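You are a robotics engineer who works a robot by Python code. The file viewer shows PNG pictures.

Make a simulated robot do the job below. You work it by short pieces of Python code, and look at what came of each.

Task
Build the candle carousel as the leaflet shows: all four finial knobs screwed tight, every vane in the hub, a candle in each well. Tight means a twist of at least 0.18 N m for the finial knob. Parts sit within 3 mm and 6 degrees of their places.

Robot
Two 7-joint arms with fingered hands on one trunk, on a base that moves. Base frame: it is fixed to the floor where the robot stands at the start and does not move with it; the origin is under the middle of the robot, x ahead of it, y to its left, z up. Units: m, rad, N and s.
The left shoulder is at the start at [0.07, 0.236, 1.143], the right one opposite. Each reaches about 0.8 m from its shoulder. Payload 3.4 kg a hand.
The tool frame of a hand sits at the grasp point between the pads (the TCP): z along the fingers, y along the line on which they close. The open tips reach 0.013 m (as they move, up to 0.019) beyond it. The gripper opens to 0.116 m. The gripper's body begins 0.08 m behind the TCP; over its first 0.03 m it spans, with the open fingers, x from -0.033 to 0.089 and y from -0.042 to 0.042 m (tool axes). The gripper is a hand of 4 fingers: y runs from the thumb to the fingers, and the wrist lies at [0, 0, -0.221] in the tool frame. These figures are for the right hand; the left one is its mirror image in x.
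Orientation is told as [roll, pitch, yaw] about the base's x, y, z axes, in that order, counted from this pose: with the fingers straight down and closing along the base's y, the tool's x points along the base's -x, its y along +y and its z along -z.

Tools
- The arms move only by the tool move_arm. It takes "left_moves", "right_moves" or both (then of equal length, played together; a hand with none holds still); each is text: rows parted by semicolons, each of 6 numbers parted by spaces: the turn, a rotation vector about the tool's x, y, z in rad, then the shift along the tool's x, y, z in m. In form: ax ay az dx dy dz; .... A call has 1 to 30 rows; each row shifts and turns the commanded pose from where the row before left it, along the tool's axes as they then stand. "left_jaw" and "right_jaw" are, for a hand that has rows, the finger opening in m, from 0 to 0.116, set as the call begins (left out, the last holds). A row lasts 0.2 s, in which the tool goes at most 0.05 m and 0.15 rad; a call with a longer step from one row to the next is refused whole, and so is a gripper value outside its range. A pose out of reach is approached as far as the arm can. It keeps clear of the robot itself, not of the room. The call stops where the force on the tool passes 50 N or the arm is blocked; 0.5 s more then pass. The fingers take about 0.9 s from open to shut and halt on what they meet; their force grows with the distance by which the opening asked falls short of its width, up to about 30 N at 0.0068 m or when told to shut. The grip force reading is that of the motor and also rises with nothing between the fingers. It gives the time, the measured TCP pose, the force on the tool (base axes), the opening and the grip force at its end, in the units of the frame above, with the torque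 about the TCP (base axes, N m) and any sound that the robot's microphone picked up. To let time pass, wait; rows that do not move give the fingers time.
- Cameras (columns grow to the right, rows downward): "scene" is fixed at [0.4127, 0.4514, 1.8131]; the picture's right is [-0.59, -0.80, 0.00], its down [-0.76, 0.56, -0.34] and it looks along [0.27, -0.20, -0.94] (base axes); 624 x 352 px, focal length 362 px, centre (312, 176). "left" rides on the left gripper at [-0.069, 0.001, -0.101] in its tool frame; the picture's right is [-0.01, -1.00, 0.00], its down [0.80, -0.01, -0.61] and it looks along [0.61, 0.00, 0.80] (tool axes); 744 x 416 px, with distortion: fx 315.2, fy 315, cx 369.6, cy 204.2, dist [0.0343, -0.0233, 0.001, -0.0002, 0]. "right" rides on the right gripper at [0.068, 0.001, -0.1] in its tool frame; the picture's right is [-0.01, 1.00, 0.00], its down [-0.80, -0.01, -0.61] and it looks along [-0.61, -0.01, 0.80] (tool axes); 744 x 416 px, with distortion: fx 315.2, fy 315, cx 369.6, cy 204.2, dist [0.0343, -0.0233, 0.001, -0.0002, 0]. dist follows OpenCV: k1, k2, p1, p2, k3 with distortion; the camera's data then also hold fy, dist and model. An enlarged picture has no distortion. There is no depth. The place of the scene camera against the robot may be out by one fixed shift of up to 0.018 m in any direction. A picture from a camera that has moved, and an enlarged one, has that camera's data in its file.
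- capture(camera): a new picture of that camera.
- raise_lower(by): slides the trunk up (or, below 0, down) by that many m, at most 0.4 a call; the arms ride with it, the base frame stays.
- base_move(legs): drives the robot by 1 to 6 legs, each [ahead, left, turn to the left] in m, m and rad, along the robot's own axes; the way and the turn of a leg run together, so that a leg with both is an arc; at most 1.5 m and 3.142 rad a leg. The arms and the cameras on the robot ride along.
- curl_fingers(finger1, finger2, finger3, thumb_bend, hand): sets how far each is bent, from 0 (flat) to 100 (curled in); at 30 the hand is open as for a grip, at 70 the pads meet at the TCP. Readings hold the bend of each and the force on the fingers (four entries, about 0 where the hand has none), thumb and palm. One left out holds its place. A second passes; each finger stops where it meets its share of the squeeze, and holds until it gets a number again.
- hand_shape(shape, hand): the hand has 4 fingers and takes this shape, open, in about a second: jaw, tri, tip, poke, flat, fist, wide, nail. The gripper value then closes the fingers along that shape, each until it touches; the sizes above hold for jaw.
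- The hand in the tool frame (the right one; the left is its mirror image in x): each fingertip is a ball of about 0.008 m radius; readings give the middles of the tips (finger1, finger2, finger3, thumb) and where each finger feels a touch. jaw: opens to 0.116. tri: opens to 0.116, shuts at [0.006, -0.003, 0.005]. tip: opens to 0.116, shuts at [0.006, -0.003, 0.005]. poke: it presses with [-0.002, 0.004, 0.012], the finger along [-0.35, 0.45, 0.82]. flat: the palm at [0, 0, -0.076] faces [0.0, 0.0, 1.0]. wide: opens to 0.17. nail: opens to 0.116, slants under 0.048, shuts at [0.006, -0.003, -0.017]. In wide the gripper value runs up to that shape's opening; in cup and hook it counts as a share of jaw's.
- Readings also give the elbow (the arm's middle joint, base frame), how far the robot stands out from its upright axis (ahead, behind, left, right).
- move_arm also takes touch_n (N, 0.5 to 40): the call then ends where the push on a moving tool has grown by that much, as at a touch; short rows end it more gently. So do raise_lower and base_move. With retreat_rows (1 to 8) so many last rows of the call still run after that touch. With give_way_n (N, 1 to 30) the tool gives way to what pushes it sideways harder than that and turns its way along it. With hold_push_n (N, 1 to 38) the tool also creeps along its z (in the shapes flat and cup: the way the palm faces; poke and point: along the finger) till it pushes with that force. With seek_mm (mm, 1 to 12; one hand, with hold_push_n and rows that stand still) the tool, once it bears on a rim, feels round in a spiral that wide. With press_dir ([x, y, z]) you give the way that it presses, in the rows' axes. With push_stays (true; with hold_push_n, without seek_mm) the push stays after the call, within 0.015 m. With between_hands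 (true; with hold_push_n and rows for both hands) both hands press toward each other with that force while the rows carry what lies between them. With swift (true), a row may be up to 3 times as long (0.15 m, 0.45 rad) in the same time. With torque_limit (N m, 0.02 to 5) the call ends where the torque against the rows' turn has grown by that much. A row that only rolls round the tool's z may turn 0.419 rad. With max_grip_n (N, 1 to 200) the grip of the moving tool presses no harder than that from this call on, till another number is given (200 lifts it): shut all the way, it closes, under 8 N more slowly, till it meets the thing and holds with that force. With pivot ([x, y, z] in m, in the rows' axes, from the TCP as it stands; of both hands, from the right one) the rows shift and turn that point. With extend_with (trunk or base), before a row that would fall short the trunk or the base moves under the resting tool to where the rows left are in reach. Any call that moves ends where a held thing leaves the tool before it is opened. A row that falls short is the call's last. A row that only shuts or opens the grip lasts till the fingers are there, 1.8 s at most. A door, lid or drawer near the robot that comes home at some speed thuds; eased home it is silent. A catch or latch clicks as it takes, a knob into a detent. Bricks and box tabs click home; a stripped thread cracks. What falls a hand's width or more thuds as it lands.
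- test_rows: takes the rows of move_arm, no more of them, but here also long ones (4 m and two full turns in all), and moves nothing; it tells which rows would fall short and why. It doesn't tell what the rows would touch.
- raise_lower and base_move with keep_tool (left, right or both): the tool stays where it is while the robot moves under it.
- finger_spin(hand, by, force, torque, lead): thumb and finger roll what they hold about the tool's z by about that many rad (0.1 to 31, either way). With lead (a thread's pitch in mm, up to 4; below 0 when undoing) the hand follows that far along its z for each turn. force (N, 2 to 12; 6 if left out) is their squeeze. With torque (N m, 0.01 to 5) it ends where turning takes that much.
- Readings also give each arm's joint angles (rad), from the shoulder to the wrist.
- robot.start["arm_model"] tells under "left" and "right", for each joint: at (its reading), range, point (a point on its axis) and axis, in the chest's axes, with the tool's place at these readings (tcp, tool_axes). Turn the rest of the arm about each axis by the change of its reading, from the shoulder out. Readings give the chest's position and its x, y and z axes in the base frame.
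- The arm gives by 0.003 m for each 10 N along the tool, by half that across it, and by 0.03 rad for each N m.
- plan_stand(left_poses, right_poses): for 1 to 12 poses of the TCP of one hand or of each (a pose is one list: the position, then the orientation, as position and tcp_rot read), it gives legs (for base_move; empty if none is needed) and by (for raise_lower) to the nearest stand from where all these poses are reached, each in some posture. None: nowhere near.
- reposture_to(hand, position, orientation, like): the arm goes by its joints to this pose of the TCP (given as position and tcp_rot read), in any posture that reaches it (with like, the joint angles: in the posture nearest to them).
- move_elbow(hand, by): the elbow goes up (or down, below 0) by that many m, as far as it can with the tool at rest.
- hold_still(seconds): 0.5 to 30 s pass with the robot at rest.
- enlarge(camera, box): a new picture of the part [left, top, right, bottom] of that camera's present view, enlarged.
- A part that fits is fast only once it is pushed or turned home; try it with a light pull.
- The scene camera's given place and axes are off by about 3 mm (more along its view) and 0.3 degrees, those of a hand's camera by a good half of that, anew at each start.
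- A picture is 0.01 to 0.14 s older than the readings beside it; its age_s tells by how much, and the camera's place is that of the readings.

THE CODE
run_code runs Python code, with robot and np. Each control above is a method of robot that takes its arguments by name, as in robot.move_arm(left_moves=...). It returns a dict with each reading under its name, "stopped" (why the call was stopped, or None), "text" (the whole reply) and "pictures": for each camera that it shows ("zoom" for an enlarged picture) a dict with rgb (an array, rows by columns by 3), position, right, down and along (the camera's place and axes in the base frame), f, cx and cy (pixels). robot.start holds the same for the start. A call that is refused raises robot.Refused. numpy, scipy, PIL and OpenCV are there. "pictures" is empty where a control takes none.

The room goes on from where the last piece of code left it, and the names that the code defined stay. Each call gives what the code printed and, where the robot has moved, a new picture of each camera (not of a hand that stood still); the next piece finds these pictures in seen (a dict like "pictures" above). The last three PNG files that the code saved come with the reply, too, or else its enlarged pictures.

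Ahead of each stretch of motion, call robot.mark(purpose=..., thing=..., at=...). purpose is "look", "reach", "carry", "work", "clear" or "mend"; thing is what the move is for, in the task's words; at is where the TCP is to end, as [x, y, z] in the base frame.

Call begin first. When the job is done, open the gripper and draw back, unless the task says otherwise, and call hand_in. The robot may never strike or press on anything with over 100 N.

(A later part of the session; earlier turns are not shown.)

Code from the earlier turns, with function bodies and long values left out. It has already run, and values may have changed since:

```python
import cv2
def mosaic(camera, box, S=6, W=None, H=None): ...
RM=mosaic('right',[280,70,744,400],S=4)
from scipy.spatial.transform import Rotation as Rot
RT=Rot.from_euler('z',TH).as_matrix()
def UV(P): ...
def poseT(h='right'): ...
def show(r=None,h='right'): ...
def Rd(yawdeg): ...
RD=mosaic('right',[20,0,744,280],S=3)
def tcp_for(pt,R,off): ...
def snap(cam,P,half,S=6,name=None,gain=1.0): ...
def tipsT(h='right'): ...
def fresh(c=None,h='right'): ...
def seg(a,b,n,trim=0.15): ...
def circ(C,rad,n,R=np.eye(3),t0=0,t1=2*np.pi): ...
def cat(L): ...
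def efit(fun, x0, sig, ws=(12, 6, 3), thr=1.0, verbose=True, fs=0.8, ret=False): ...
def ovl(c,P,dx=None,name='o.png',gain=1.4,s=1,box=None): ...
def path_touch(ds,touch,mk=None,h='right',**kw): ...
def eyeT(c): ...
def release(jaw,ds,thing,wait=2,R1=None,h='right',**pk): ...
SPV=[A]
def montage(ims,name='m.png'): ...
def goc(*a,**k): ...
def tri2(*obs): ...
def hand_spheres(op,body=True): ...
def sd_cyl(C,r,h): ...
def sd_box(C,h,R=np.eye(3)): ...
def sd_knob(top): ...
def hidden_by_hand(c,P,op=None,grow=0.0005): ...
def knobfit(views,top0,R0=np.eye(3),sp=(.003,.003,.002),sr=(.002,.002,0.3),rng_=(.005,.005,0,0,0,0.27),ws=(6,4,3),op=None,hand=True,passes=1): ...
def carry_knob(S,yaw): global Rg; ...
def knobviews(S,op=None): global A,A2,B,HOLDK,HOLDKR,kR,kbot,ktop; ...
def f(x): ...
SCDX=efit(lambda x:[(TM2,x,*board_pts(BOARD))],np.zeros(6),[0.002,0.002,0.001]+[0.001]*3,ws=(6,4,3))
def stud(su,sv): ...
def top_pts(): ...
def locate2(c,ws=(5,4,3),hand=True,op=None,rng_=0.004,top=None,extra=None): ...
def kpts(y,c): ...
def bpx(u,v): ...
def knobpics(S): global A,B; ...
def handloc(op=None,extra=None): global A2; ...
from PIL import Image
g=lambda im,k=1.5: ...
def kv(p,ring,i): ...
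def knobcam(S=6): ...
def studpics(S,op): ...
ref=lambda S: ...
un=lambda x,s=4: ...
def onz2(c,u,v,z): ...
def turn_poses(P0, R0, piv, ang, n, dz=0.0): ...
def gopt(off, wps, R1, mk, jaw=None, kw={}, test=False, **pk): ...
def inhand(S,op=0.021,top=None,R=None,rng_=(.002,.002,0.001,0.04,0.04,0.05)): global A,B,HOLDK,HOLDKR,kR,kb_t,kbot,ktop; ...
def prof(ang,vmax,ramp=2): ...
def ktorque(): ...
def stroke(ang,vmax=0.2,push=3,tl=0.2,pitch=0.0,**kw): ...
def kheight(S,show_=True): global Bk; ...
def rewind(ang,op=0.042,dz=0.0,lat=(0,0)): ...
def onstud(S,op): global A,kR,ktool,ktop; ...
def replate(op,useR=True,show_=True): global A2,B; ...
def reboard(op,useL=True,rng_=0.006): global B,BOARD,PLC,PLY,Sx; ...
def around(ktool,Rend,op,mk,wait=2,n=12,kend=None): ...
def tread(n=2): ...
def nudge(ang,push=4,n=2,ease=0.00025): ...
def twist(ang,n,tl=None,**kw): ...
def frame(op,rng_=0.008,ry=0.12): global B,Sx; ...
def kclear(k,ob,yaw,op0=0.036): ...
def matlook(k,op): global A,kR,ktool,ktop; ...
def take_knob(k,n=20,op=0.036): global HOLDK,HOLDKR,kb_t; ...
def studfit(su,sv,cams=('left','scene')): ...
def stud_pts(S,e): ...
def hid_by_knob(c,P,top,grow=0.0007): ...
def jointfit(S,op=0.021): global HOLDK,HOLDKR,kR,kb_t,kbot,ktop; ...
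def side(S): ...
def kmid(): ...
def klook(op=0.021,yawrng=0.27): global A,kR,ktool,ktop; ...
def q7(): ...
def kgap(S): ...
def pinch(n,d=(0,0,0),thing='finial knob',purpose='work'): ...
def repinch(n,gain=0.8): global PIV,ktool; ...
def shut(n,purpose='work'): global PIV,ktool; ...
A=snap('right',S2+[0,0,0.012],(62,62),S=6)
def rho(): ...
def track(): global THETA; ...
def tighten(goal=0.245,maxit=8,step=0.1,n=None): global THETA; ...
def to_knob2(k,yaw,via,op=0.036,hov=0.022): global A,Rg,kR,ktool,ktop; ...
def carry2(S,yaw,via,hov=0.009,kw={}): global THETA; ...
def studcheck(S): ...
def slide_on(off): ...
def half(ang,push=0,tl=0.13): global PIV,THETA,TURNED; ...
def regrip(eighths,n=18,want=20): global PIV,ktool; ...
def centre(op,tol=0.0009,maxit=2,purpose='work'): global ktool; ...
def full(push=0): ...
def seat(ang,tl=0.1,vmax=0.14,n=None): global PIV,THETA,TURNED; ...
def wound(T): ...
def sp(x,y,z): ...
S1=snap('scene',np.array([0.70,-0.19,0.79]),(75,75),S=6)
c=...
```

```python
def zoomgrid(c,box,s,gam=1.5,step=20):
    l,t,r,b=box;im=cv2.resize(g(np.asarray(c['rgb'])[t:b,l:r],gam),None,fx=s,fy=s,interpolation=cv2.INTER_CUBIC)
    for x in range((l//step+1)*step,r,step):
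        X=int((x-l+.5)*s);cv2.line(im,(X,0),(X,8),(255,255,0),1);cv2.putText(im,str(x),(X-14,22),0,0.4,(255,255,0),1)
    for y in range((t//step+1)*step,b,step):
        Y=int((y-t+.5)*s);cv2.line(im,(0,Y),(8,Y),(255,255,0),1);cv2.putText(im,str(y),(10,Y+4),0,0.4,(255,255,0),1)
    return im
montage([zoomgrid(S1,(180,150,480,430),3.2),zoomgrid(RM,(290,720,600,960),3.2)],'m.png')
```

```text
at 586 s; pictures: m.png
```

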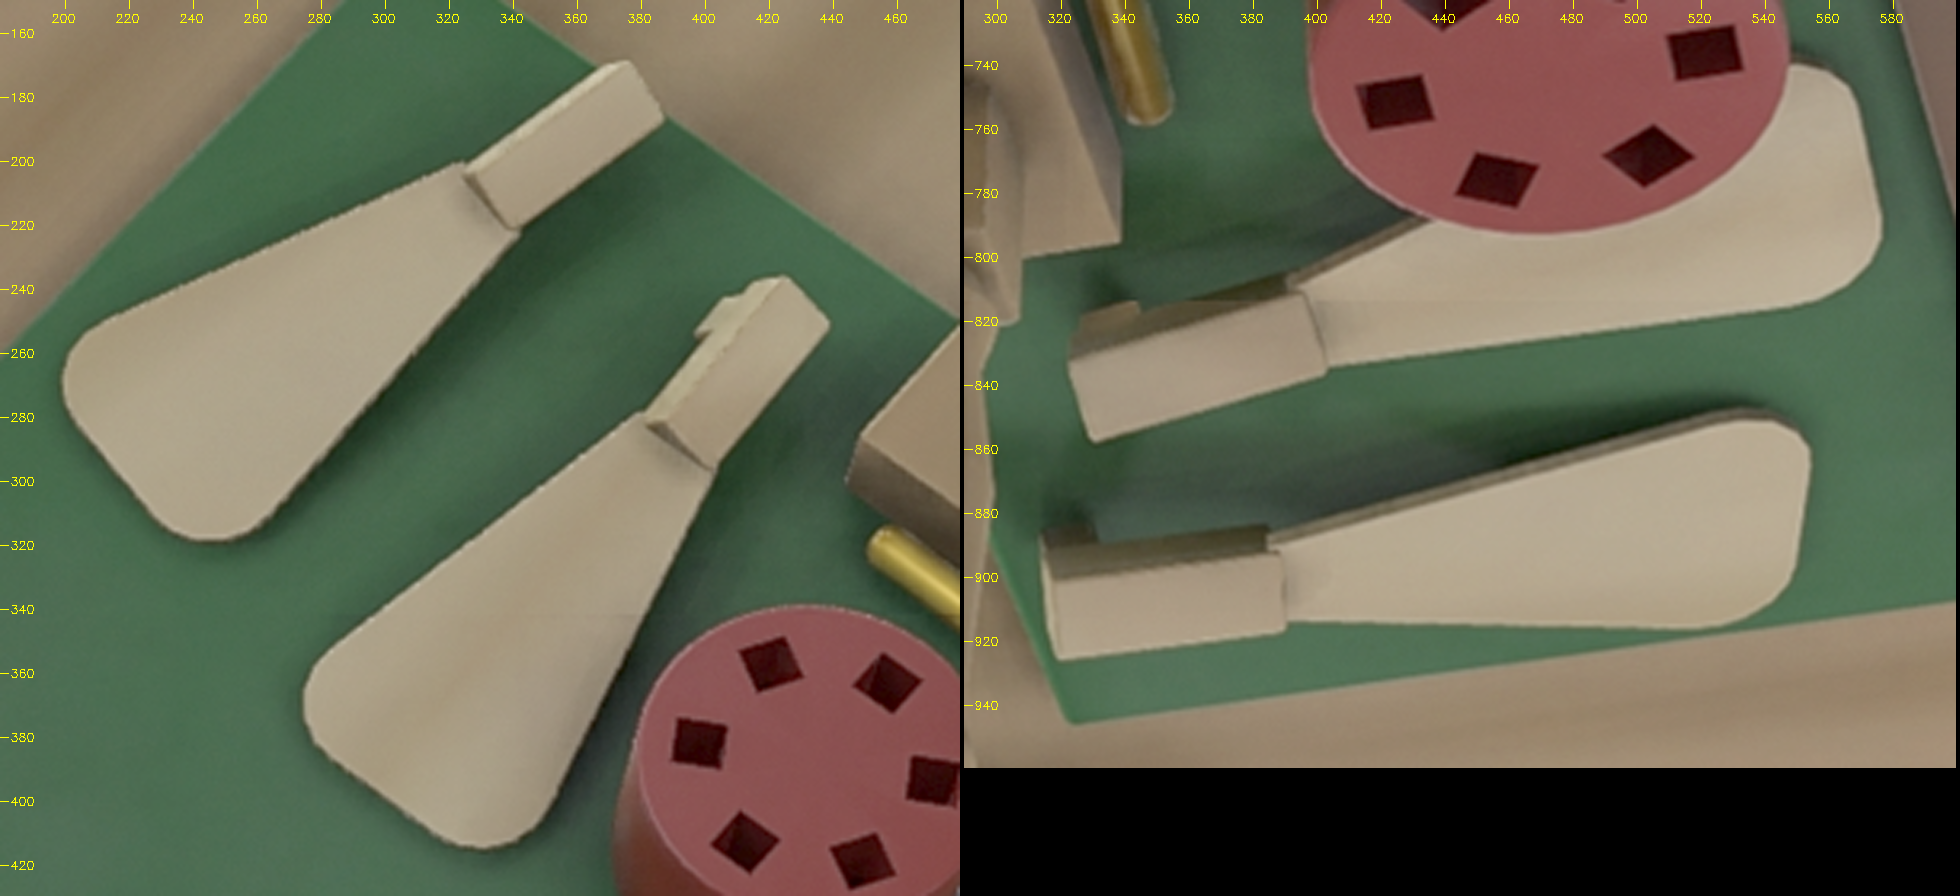

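View /workdir/runs/start0/m.png

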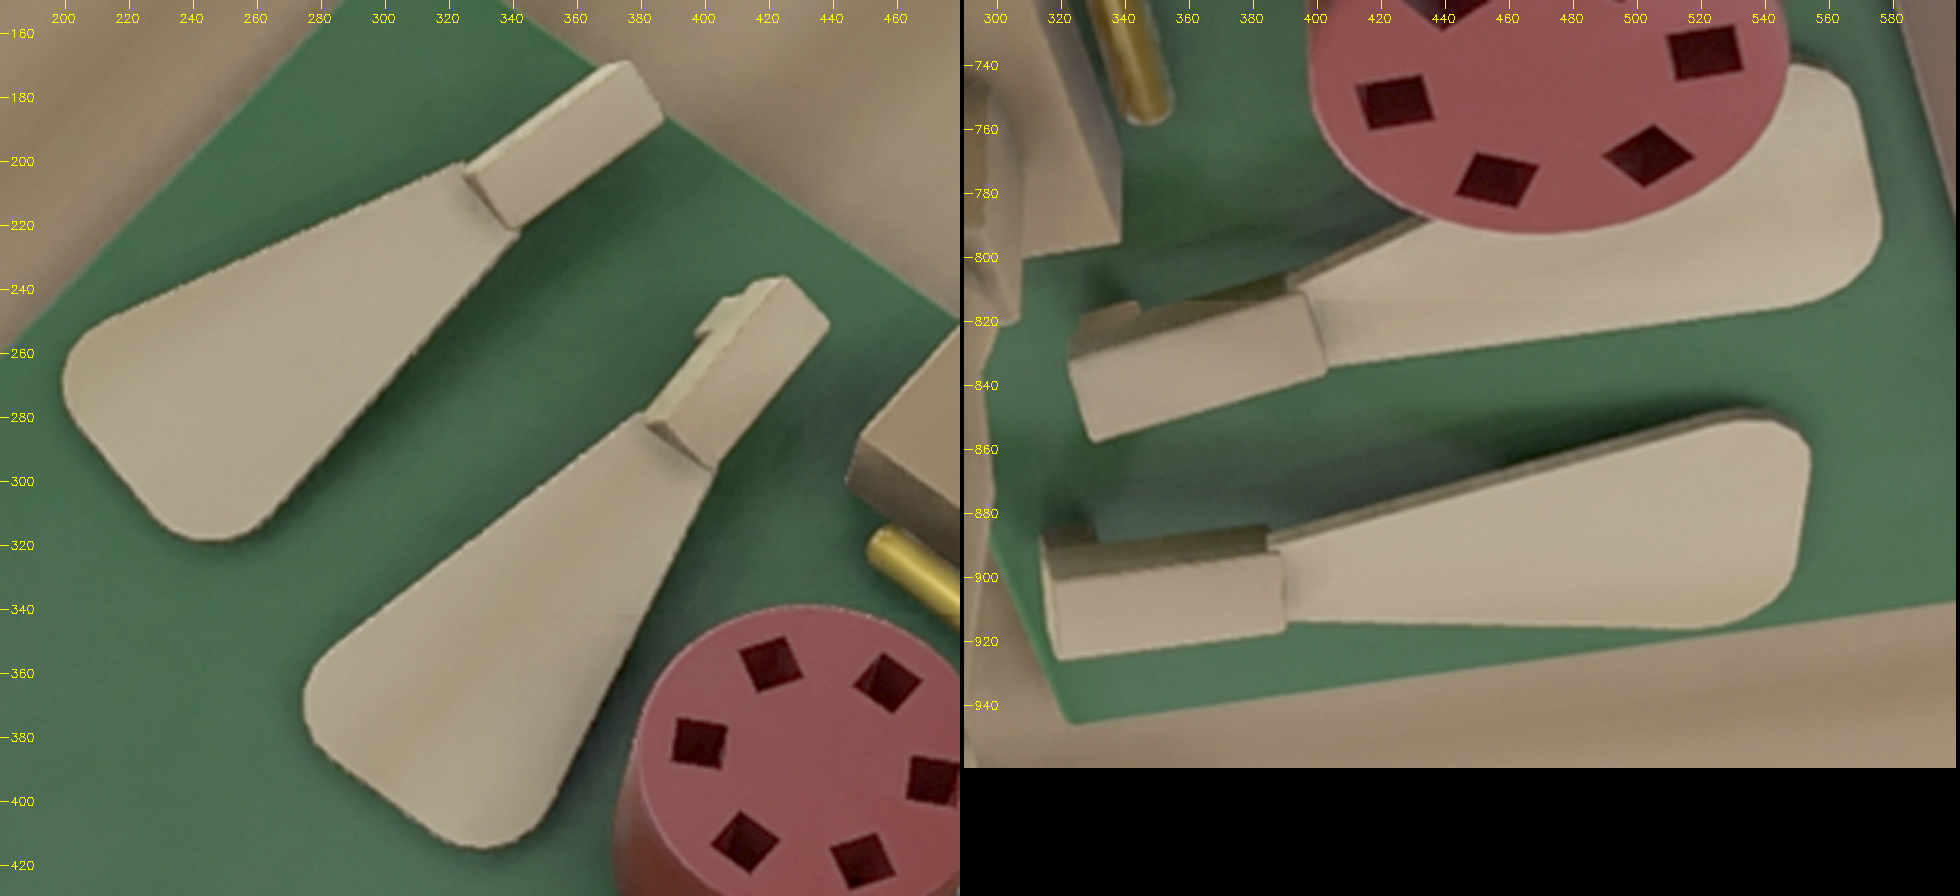

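```python
L_=lambda X,Y:(S1,180+X/3.2-.5,150+Y/3.2-.5)
R_=lambda X,Y:(RM,290+(X-964)/3.2-.5,720+Y/3.2-.5)
print(RM.get('dx'))
for n,a,b in [('near/blade',(716,468),(1307,291)),('near/peg',(830,324),(1070,364)),('far/peg',(783,277),(1094,442)),('far/blade',(652,421),(1328,372)),
              ('2near/blade',(517,230),(1283,552)),('2near/peg',(665,119),(1053,580)),('2far/peg',(628,61),(1057,659)),('2far/blade',(470,177),(1286,630)),
              ('rack corner top',(860,433),(1121,241)),('rod end',(880,545),(1149,112))]:
    print(n,tri2(L_(*a),R_(*b)))
```

```text
[-0.0006  0.0001  0.0007 -0.0008 -0.0003  0.0002]
near/blade (array([ 0.7703, -0.2386,  0.8069]), [0.0001, 0.0001])
near/peg (array([ 0.7715, -0.2706,  0.8115]), [0.0004, 0.0004])
far/peg (array([ 0.7815, -0.2697,  0.8166]), [0.0005, 0.0005])
far/blade (array([ 0.7834, -0.2382,  0.8093]), [0.0005, 0.0005])
2near/blade (array([ 0.8236, -0.2537,  0.8067]), [0.0, 0.0])
2near/peg (array([ 0.8167, -0.2848,  0.8108]), [0.0003, 0.0003])
2far/peg (array([ 0.8267, -0.2866,  0.8163]), [0.0005, 0.0005])
2far/blade (array([ 0.835 , -0.2553,  0.8106]), [0.0008, 0.0008])
rack corner top (array([ 0.7565, -0.2603,  0.8055]), [0.0001, 0.0001])
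rod end (array([ 0.7441, -0.2529,  0.7946]), [0.0011, 0.0011])
at 586 s; pictures: none, as the robot has not moved
```

```python
MAT=0.7888
def sd_cap(a,b,r):
    a=np.array(a,float);b=np.array(b,float)
    def f(P):
        t=np.clip((P-a)@(b-a)/((b-a)@(b-a)),0,1);return np.linalg.norm(P-a-t[:,None]*(b-a),axis=1)-r
    return f
def sd_pts(X):
    from scipy.spatial import cKDTree
    T=cKDTree(X);return lambda P:T.query(P)[0]
def quad(a,b,c,d,n=12):
    s=np.linspace(0,1,n);a,b,c,d=map(np.array,(a,b,c,d))
    return np.array([(a*(1-i)+b*i)*(1-j)+(d*(1-i)+c*i)*j for i in s for j in s])
root=quad((0.7703,-0.2386,0.8069),(0.7715,-0.2706,0.8115),(0.7815,-0.2697,0.8166),(0.7834,-0.2382,0.8093))
root=np.vstack([root-[0,0,k] for k in(0,.004,.008)]+[quad((0.769,-0.238,0.806),(0.756,-0.172,0.796),(0.80,-0.165,0.79),(0.785,-0.238,0.80))])
LANE={'rack':sd_box(np.array([0.6565,-0.277,0.797]),np.array([0.0998,0.017,0.0083])),'hub':sd_cyl(np.array([0.7214,-0.1976,MAT]),.028,.0325),
 'c1':sd_cyl(np.array([0.6416,-0.2174,MAT]),.019,.016),'c2':sd_cyl(np.array([0.5889,-0.2079,MAT]),.019,.016),'vane':sd_pts(root),
 'mat':sd_box(np.array([0.70,-0.05,MAT-.002]),np.array([0.149,0.248,0.002])),'table':sd_box(np.array([0.831,0,0.765]),np.array([0.3,0.6,0.02]))}
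def allclear(P,R,op,obs):
    S=hand_spheres(op);Q=P+S[:,:3]@R.T
    return {k:round(float((f(Q)-S[:,3]).min())*1000,1) for k,f in obs.items()}
def Rax(ax,deg): return Rot.from_rotvec(np.radians(deg)*np.array(ax,float)/np.linalg.norm(ax)).as_matrix()
for op in(0.05,0.06):
  for a in(0,8):
    R=Rax((0,1,0),15)@Rax((1,0,0),-a)@Rd(0);off=np.array([-0.019,op/2+.008,0.004])
    print(op,a,'z axis',R[:,2].round(2))
    for u,v in((0.7555,-0.2508),(0.72,-0.2503),(0.69,-0.250)):
        P=tcp_for((u,v,MAT+.009),R,off);print('  ',u,allclear(P,R,op,LANE),'f1',(P+R@(off*[-1,1,1])).round(4),'wrist d',np.linalg.norm(P-0.221*R[:,2]-[0.404,0.061,1.19]).round(3))
```

```text
0.05 0 z axis [-0.26  0.   -0.97]
   0.7555 {'rack': 1.2, 'hub': 10.7, 'c1': 56.3, 'c2': 109.3, 'vane': 3.6, 'mat': 0.4, 'table': 4.2} f1 [ 0.7188 -0.2508  0.8076] wrist d 0.549
   0.72 {'rack': 1.7, 'hub': 7.4, 'c1': 24.9, 'c2': 75.7, 'vane': 36.3, 'mat': 0.4, 'table': 4.2} f1 [ 0.6833 -0.2503  0.8076] wrist d 0.524
   0.69 {'rack': 2.0, 'hub': 12.1, 'c1': 7.6, 'c2': 48.8, 'vane': 63.0, 'mat': 0.4, 'table': 4.2} f1 [ 0.6533 -0.25    0.8076] wrist d 0.503
0.05 8 z axis [-0.26 -0.14 -0.96]
   0.7555 {'rack': 1.2, 'hub': 7.6, 'c1': 56.5, 'c2': 109.4, 'vane': 3.5, 'mat': -0.3, 'table': 3.5} f1 [ 0.7188 -0.2508  0.8076] wrist d 0.529
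   0.72 {'rack': 1.7, 'hub': 3.1, 'c1': 25.3, 'c2': 75.9, 'vane': 35.7, 'mat': -0.3, 'table': 3.5} f1 [ 0.6833 -0.2503  0.8076] wrist d 0.503
   0.69 {'rack': 2.0, 'hub': 7.9, 'c1': 7.5, 'c2': 49.2, 'vane': 61.8, 'mat': -0.3, 'table': 3.5} f1 [ 0.6533 -0.25    0.8076] wrist d 0.482
0.06 0 z axis [-0.26  0.   -0.97]
   0.7555 {'rack': 1.2, 'hub': 13.0, 'c1': 56.3, 'c2': 109.3, 'vane': 3.6, 'mat': 1.0, 'table': 4.8} f1 [ 0.7188 -0.2508  0.8076] wrist d 0.552
   0.72 {'rack': 1.7, 'hub': 10.3, 'c1': 24.6, 'c2': 75.6, 'vane': 36.7, 'mat': 1.0, 'table': 4.8} f1 [ 0.6833 -0.2503  0.8076] wrist d 0.527
   0.69 {'rack': 2.0, 'hub': 14.8, 'c1': 6.9, 'c2': 48.5, 'vane': 63.4, 'mat': 1.0, 'table': 4.8} f1 [ 0.6533 -0.25    0.8076] wrist d 0.507
0.06 8 z axis [-0.26 -0.14 -0.96]
   0.7555 {'rack': 1.2, 'hub': 10.0, 'c1': 56.4, 'c2': 109.3, 'vane': 3.6, 'mat': 0.2, 'table': 4.0} f1 [ 0.7188 -0.2508  0.8076] wrist d 0.532
   0.72 {'rack': 1.7, 'hub': 6.0, 'c1': 24.9, 'c2': 75.7, 'vane': 36.2, 'mat': 0.2, 'table': 4.0} f1 [ 0.6833 -0.2503  0.8076] wrist d 0.506
   0.69 {'rack': 2.0, 'hub': 10.6, 'c1': 7.7, 'c2': 48.8, 'vane': 62.3, 'mat': 0.2, 'table': 4.0} f1 [ 0.6533 -0.25    0.8076] wrist d 0.485
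at 586 s; pictures: none, as the robot has not moved
```

```python
wound(0.25)
r=release(0.04,[(0,0,0.035),(0,-0.01,0.055)],'finial knob',wait=3,vmax=0.02)
RP=Rax((0,1,0),15)@Rd(0);OFF2=np.array([-0.019,0.038,0.004])
H=tcp_for((0.7555,-0.2508,MAT+.009+0.032),RP,OFF2)
P0,_=poseT()
r=goc([np.array([0.79,0.15,1.0]),H+[0,0.03,0.07],H],RP,jaw=0.06,mk=('reach','spindle'),rad=0.08)
print(tipsT())
```

```text
right uvz [0.8093 0.4264 1.001 ] rpy [ 0.4 -0.1 61. ] w 0.0411 gf 0.0 F [ 0.5 -0.6  0.2] M [-0.03, -0.03, -0.03] ff [0.1, 0.0, 0.0, 0.1, 0.0, 0.0] q [ 1.48 -0.27 -1.31  0.92 -1.81  1.73  1.66] zc 1.1975 t 588.8 stop None
right uvz [ 0.7379 -0.2888  0.8384] rpy [ 0.1 15.  -0. ] w 0.0591 gf 0.1 F [-0.3  0.4 -0.4] M [0.0, -0.05, -0.02] ff [0.0, 0.0, 0.1, 0.0, 0.1, 0.0] q [ 1.13  1.17 -1.44  0.9  -1.61  1.5   1.3 ] zc 1.1988 t 594.6 stop None
[[ 0.7182 -0.2505  0.8387]
 [ 0.7554 -0.251   0.8288]
 [ 0.7549 -0.3265  0.8289]
 [ 0.7175 -0.3275  0.8399]]
at 595 s; pictures: scene, right
```

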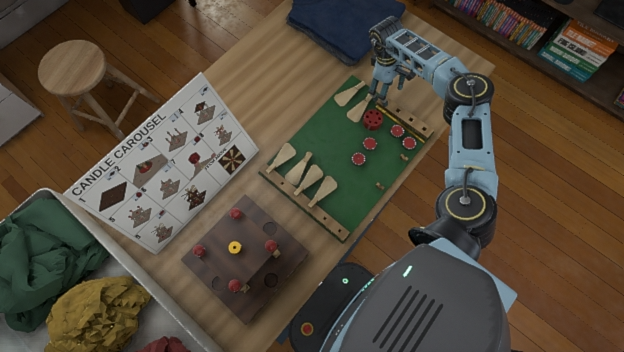

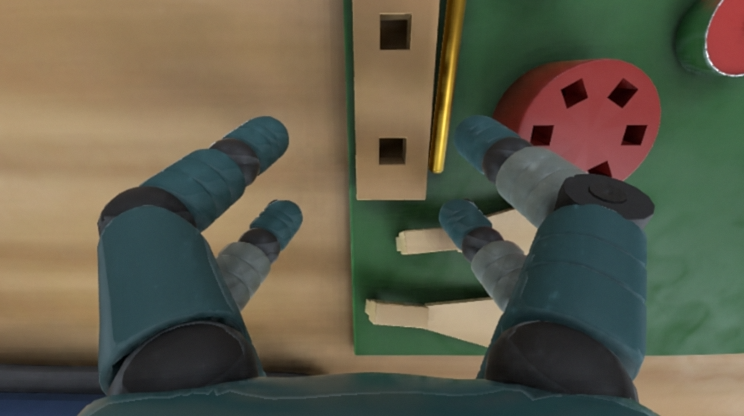

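```python
A3=mosaic('right',[300,0,680,330],S=4);A3['kind']='right';fresh(A3)
def rack_pts(c):
    z=0.8053
    L=[seg((0.60,-0.2603,z),(0.7565,-0.2603,z),14,0.02),seg((0.60,-0.2940,z),(0.7565,-0.2940,z),14,0.02),seg((0.7565,-0.2603,z),(0.7565,-0.294,z),8)]
    return cat(L)
P,T=rack_pts(A3)
hubc=circ(np.array([0.7214,-0.1976,0.821]),.028,40)
rod=np.array([[0.7448,-0.2530,0.7928]])+np.linspace(0,1,30)[:,None]*np.array([-0.1894,0.0072,0])
i0=ovl(A3,np.vstack([P,hubc[0],rod,tipsT()]),None,'a.png')
A['dx']=None
x,y=frame(0.06)
```

```text
efit n 251 inl 192 med 0.48
board moved [0. 0.] -0.01 left dx [ 0.0001 -0.0001 -0.0012 -0.0006  0.0008  0.0005]
efit n 225 inl 136 med 0.73
plate moved [-0.001   0.0008] -0.05
at 595 s; pictures: a.png, m.png
```

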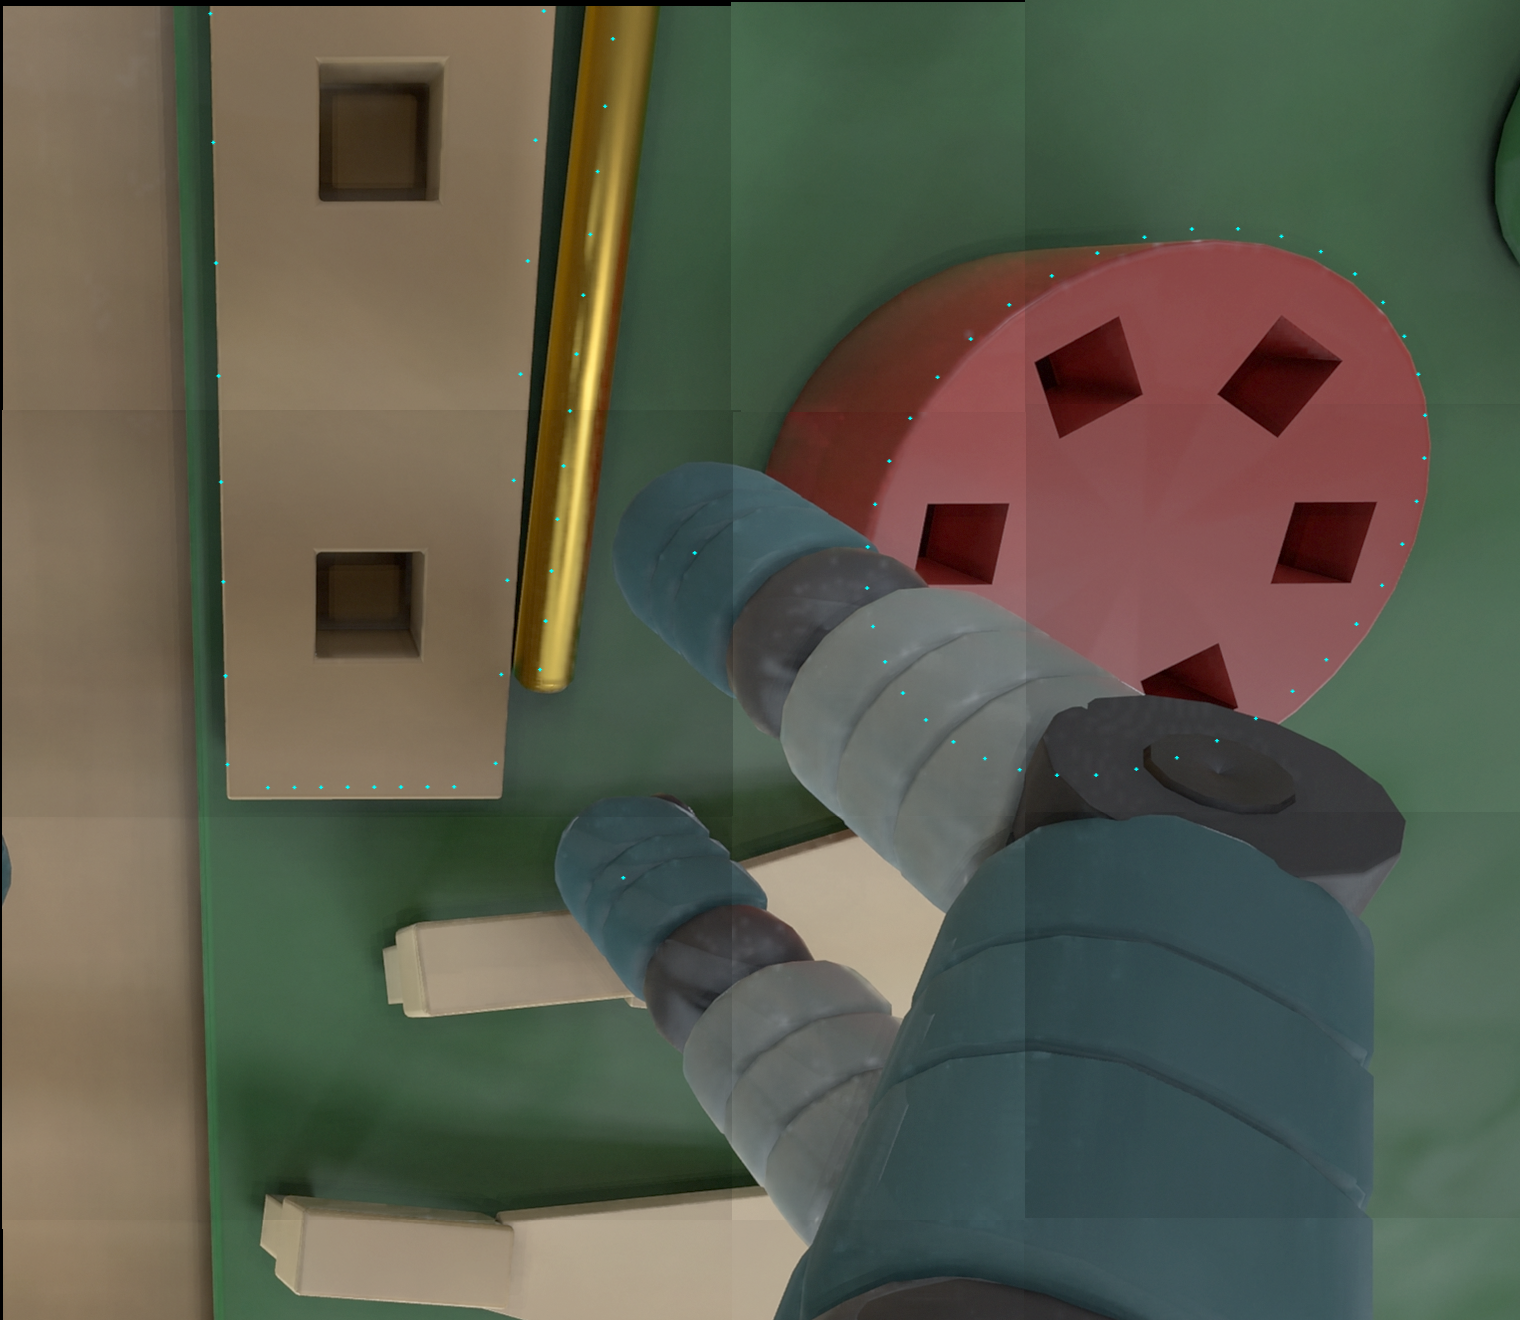

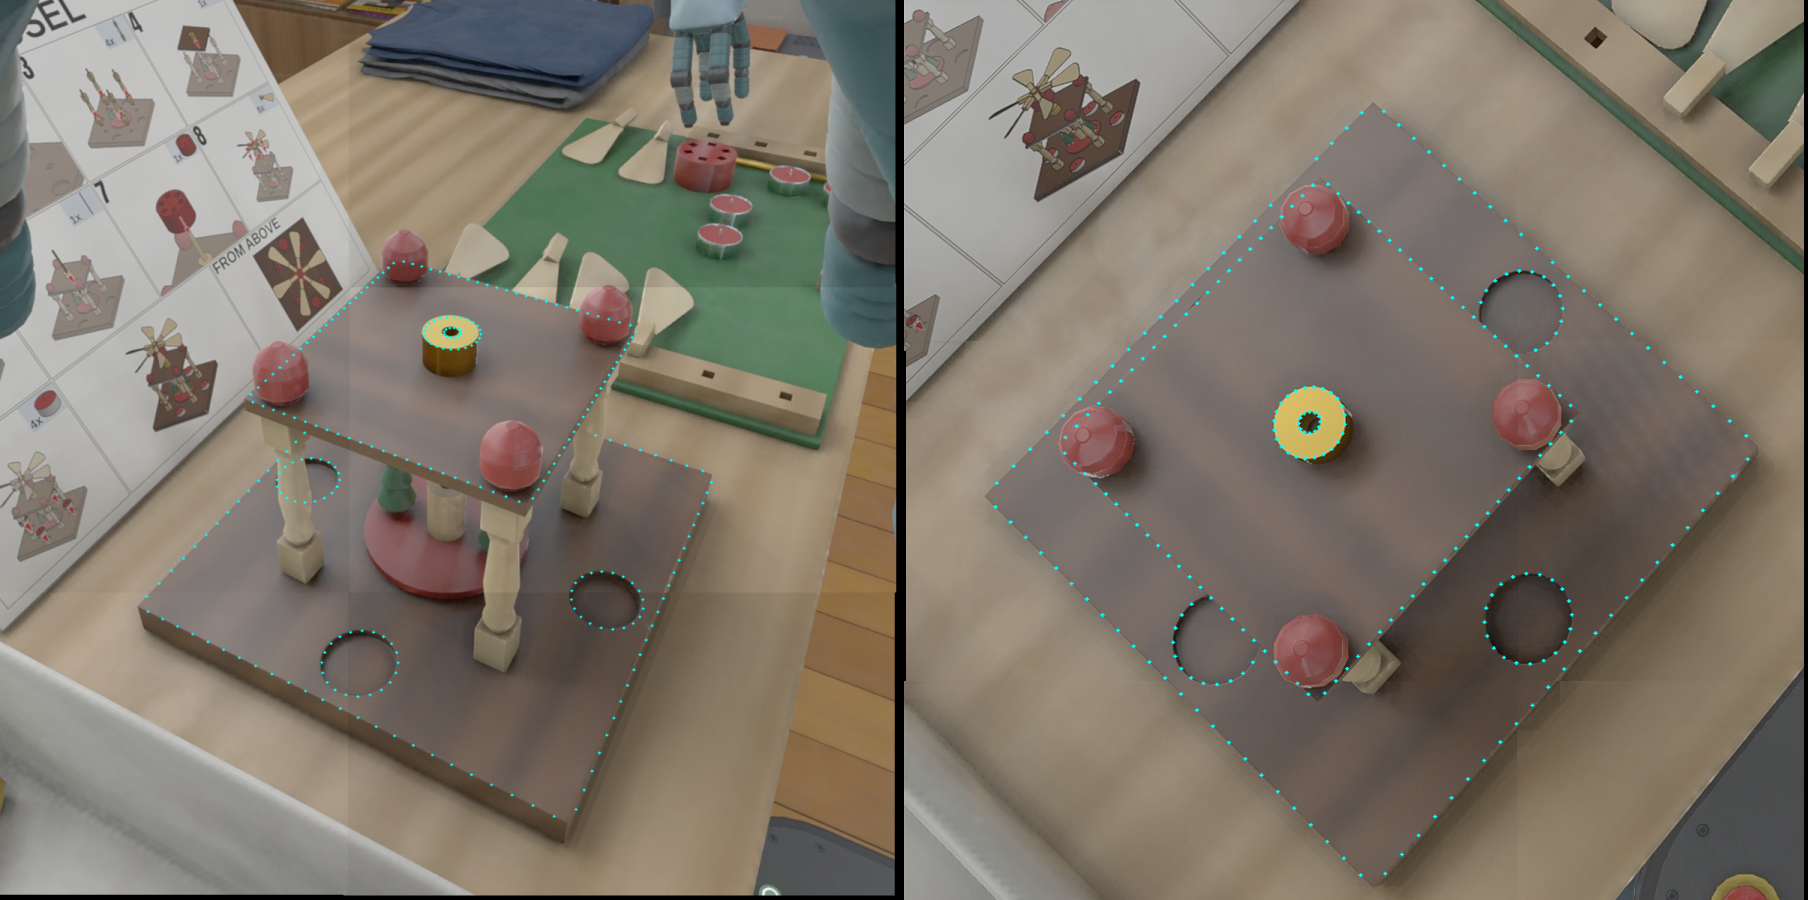

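```python
PLC=np.array([0.7374,0.3603,0.9301]);PLY=-0.02
for n,(x,y,z) in dict(corner=(502,798,.8053),corner2=(228,799,.8053),edge=(554,20,.8053),edge2=(211,20,.8053),rodend=(543,692,.7955),rodmid=(621,20,.7928),vane=(570,912,.8085)).items(): print(n,onz2(A3,x,y,z))
h=circ(np.array([0.7214,-0.1976,0.821]),.028,60);m=~hidden_by_hand(A3,h[0],0.06,0.002)
f=lambda x:[(A3,None,*cat([(np.array([0.7214,-0.1976,0.821])+x[:3]+(h[0][m]-[0.7214,-0.1976,0.821])*(1+x[3]),h[1][m])]))]
x=efit(f,[0.001,0,0,0],[.003,.003,.002,.0001],ws=(14,8,4));print('hub',x)
print(tipsT())
```

```text
corner [ 0.7581 -0.2591  0.8053]
corner2 [ 0.7581 -0.294   0.8053]
edge [ 0.6733 -0.2592  0.8053]
edge2 [ 0.6731 -0.2939  0.8053]
rodend [ 0.7471 -0.2529  0.7955]
rodmid [ 0.6712 -0.2495  0.7928]
vane [ 0.7727 -0.25    0.8085]
efit n 38 inl 27 med 0.63
hub [ 0.0013 -0.0015  0.003   0.    ]
[[ 0.7206 -0.2495  0.8393]
 [ 0.7578 -0.2499  0.8295]
 [ 0.7575 -0.3254  0.8298]
 [ 0.7201 -0.3265  0.8406]]
at 595 s; pictures: none, as the robot has not moved
```

```python
d=tipsT()[1][2]-(MAT+0.0092)
ds=[(0,0.0002*k/8,-s) for k,s in enumerate(np.cumsum(prof(d,0.005,2)))]
r=path_touch(ds,3.0,('reach','spindle'));print(tipsT())
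A3=mosaic('right',[380,60,600,300],S=4);A3['kind']='right'
Sx=snap('scene',np.array([0.73,-0.25,0.80]),(35,35),S=6);Sx['dx']=SCDX.copy()
montage([g(A3['rgb']),cv2.resize(g(Sx['rgb']),None,fx=2.2,fy=2.2,interpolation=cv2.INTER_CUBIC)],'m.png')
```

```text
right uvz [ 0.7379 -0.2881  0.8067] rpy [ 0.1 15.  -0. ] w 0.0591 gf 0.0 F [-0.1  0.4 -0.7] M [0.03, 0.02, 0.04] ff [0.0, 0.0, 0.0, 0.1, 0.0, 0.0] q [ 1.08  1.1  -1.44  0.8  -1.59  1.44  1.26] zc 1.1988 t 596.8 stop None
[[ 0.7182 -0.2499  0.807 ]
 [ 0.7554 -0.2503  0.7971]
 [ 0.7549 -0.3258  0.7972]
 [ 0.7176 -0.3269  0.8082]]
at 597 s; pictures: scene, right, m.png
```

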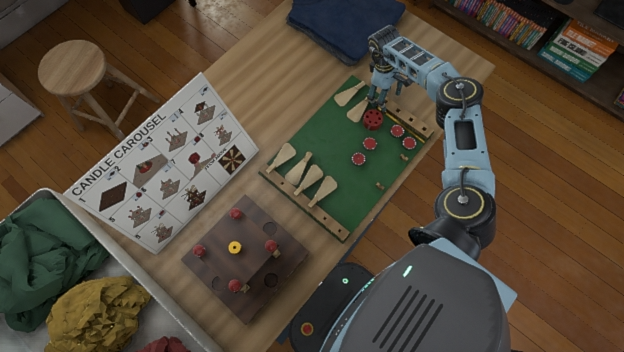

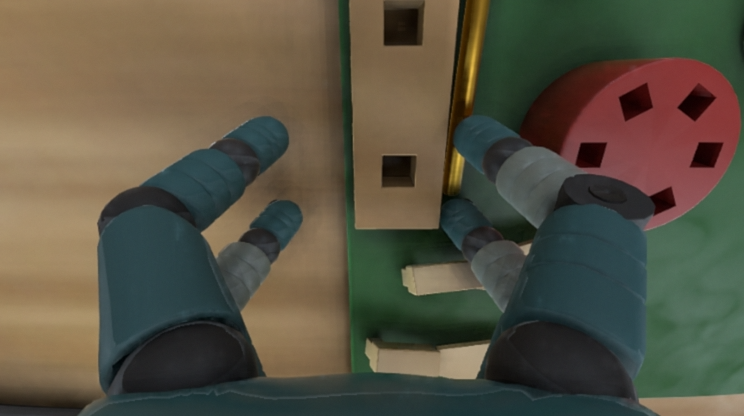

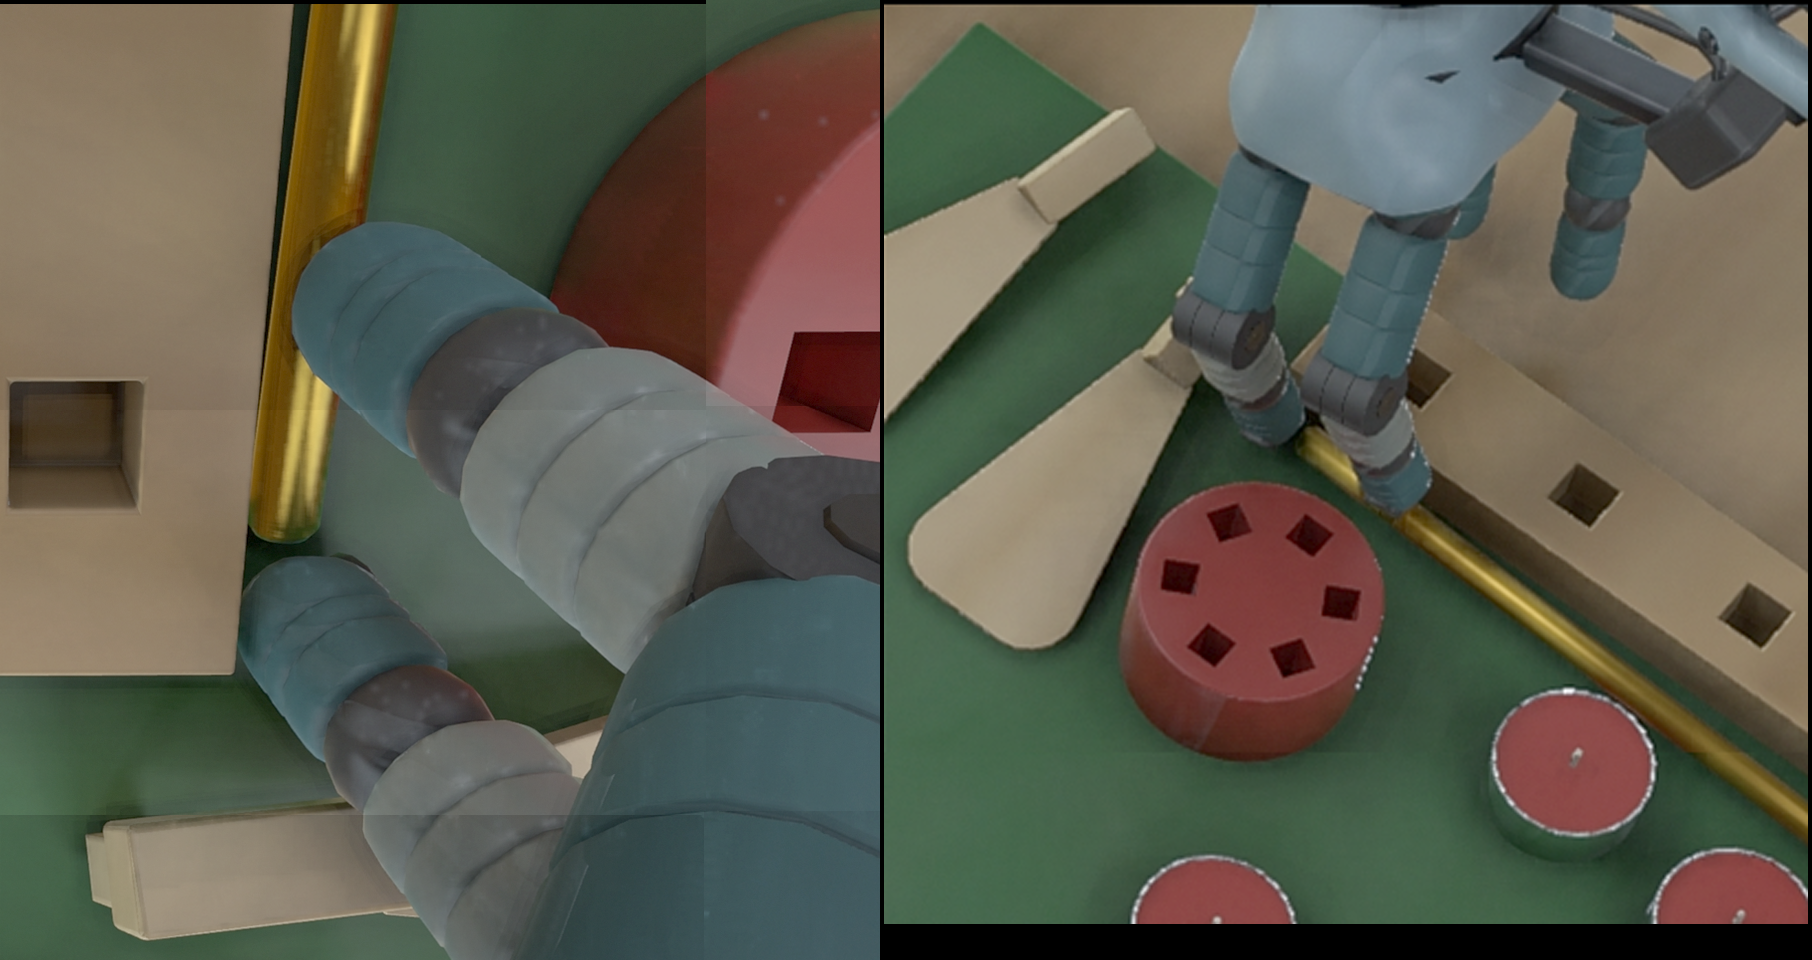

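```python
fresh()
ds=[(-s,0.0004*s/0.063,0) for s in np.cumsum(prof(0.063,0.005,2))]
r=path_touch(ds,5.0,('work','spindle'));print(tipsT())
Sx=snap('scene',np.array([0.61,-0.24,0.80]),(55,55),S=6);Sx['dx']=SCDX.copy()
A3=mosaic('right',[340,0,600,300],S=3);A3['kind']='right'
montage([g(A3['rgb']),cv2.resize(g(Sx['rgb']),None,fx=1.6,fy=1.6,interpolation=cv2.INTER_CUBIC)],'m.png')
```

```text
right uvz [ 0.6761 -0.2869  0.8076] rpy [ 0.1 14.8 -0. ] w 0.0596 gf 0.0 F [0.9 1.  1.5] M [0.11, -0.04, 0.02] ff [0.0, 1.9, 0.0, 0.0, 0.0, 0.0] q [ 0.98  1.37 -1.45  1.18 -1.55  1.36  1.37] zc 1.1988 t 600.2 stop None
  >> right_touch: [-, [-0.017, 0.0343, 0.0094], -, -]
[[ 0.6564 -0.2487  0.8079]
 [ 0.6937 -0.2484  0.7985]
 [ 0.6931 -0.3246  0.7982]
 [ 0.6557 -0.3257  0.809 ]]
at 600 s; pictures: scene, right, m.png
```

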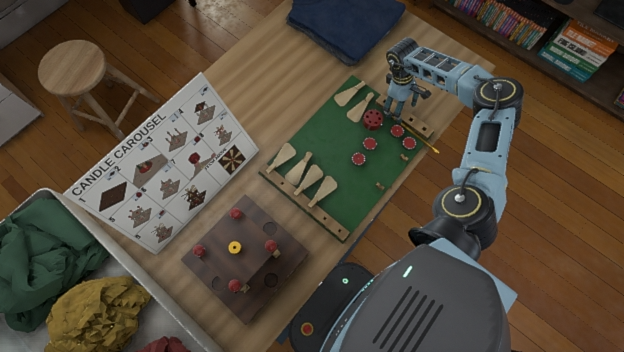

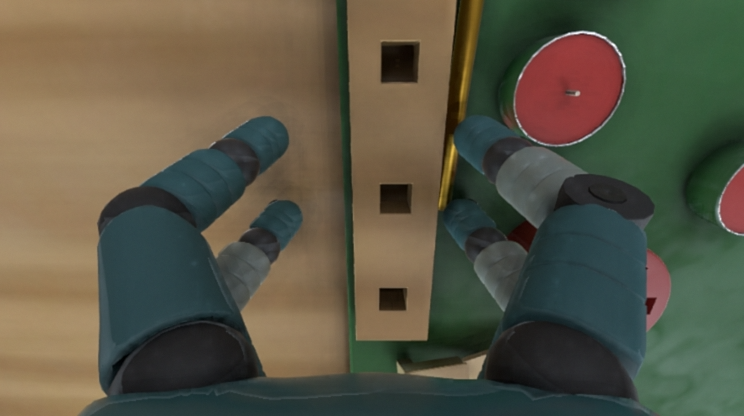

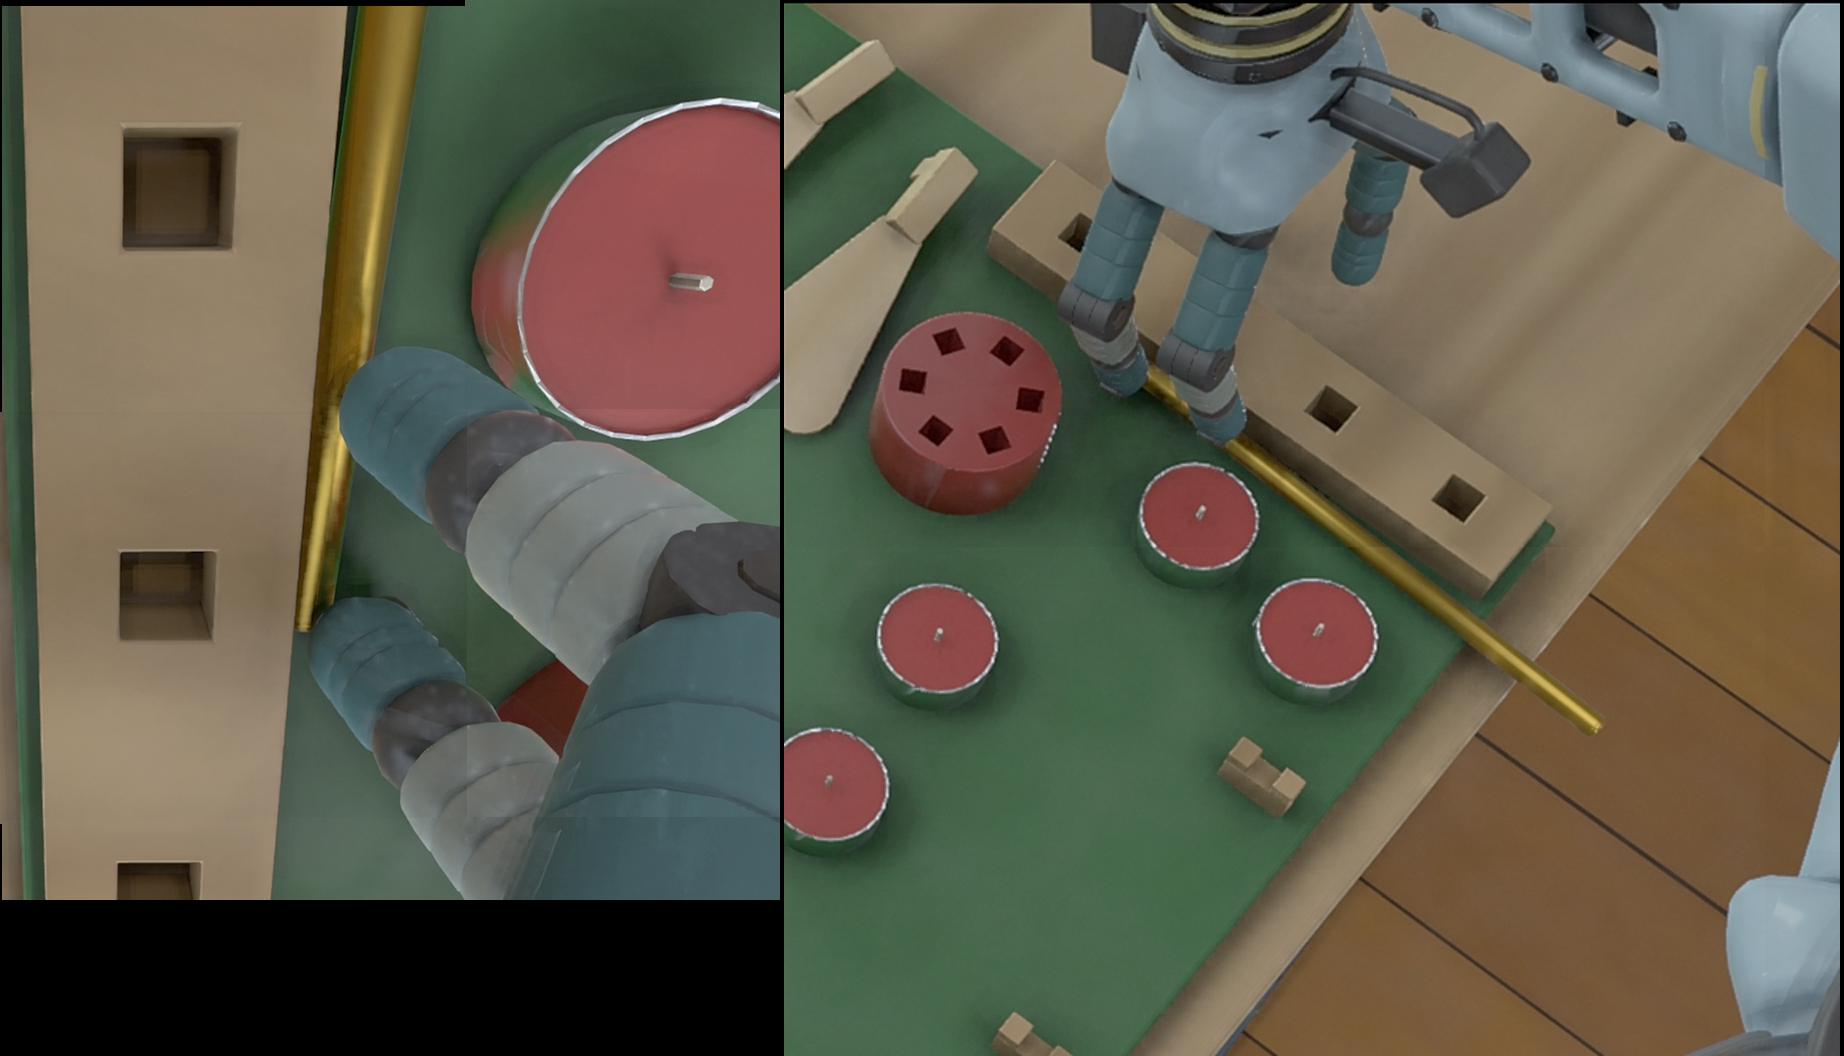

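```python
def rod_pts(a,b,eye,n=20,r=0.004,t=(0.03,0.97)):
    a=np.array(a,float);b=np.array(b,float);d=(b-a)/np.linalg.norm(b-a);s=np.linspace(t[0],t[1],n)[:,None];C=a+(b-a)*s
    e=eye-C;e-=(e@d)[:,None]*d;L=np.linalg.norm(e,axis=1)[:,None];e/=L;w=np.cross(d,e);k=r/L
    return np.vstack([C+r*(k*e+sg*np.sqrt(1-k*k)*w) for sg in(1,-1)]),np.tile(d,(2*n,1))
ZR=MAT+.004
E=onz2(Sx,510,454,ZR);F=onz2(Sx,(1240-784)/1.6,450/1.6,ZR);print(E,F)
f=lambda x:[(Sx,SCDX,*rod_pts(E+[0,x[0],0],F+[0,x[1],0],eyeT(Sx),30))]
x=efit(f,[0,0],[.003,.003],ws=(5,3));E[1]+=x[0];F[1]+=x[1];print(E,F,np.degrees(np.arctan2(*(F-E)[[1,0]])))
for n,p in dict(rackc=(1489,586),rackc2=(1551,509)).items(): print(n,onz2(Sx,(p[0]-784)/1.6,p[1]/1.6,.8053))
for n,p in dict(mat=(1400,724),mat2=(1200,987)).items(): print(n,onz2(Sx,(p[0]-784)/1.6,p[1]/1.6,MAT))
```

```text
[ 0.5017 -0.2459  0.7928] [ 0.6467 -0.2524  0.7928]
efit n 56 inl 37 med 0.77
[ 0.5017 -0.2453  0.7928] [ 0.6467 -0.2529  0.7928] -2.9891590954138203
rackc [ 0.556  -0.2568  0.8053]
rackc2 [ 0.5562 -0.2924  0.8053]
mat [ 0.551  -0.2076  0.7888]
mat2 [ 0.5477 -0.0939  0.7888]
at 600 s; pictures: none, as the robot has not moved
```

```python
RG=Rd(-3.0)
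G=np.array([0.5262,-0.2466,0.7945+0.0045])
P0,_=poseT()
r=goc([P0+[0.002,0.0003,0.035],np.array([0.60,-0.265,0.85]),G+[0.004,0,0.04],G+[0,0,0.022]],RG,mk=('reach','spindle'),rad=0.02,vmax=0.03,rspan=(0.15,0.85))
A3=mosaic('right',[230,0,510,300],S=4);A3['kind']='right';fresh(A3);print(poseT()[0],tipsT())
d=(F-E)/np.linalg.norm(F-E)
P,T=rod_pts(E,E+d*0.188,eyeT(A3),40,t=(0,1))
ovl(A3,np.vstack([P,seg((0.557,-0.2591,.8053),(0.557,-0.294,.8053),8,0)[0],seg((0.557,-0.2591,.8053),(0.757,-0.2591,.8053),30,0)[0]]),None,'m.png');
```

```text
right uvz [ 0.5264 -0.2479  0.8219] rpy [-0.   0.4 -3.1] w 0.059 gf 0.0 F [ 0.2 -0.3  0.1] M [-0.02, 0.01, -0.02] ff [0.2, 0.0, 0.0, 0.0, 0.0, 0.0] q [ 0.94  2.08 -1.71  1.98 -1.55  0.82  1.49] zc 1.1908 t 602.4 stop None
[ 0.5262 -0.2489  0.8225] [[ 0.509  -0.2098  0.8178]
 [ 0.547  -0.2117  0.8186]
 [ 0.543  -0.2875  0.8178]
 [ 0.5041 -0.2866  0.819 ]]
at 602 s; pictures: scene, right, m.png
```

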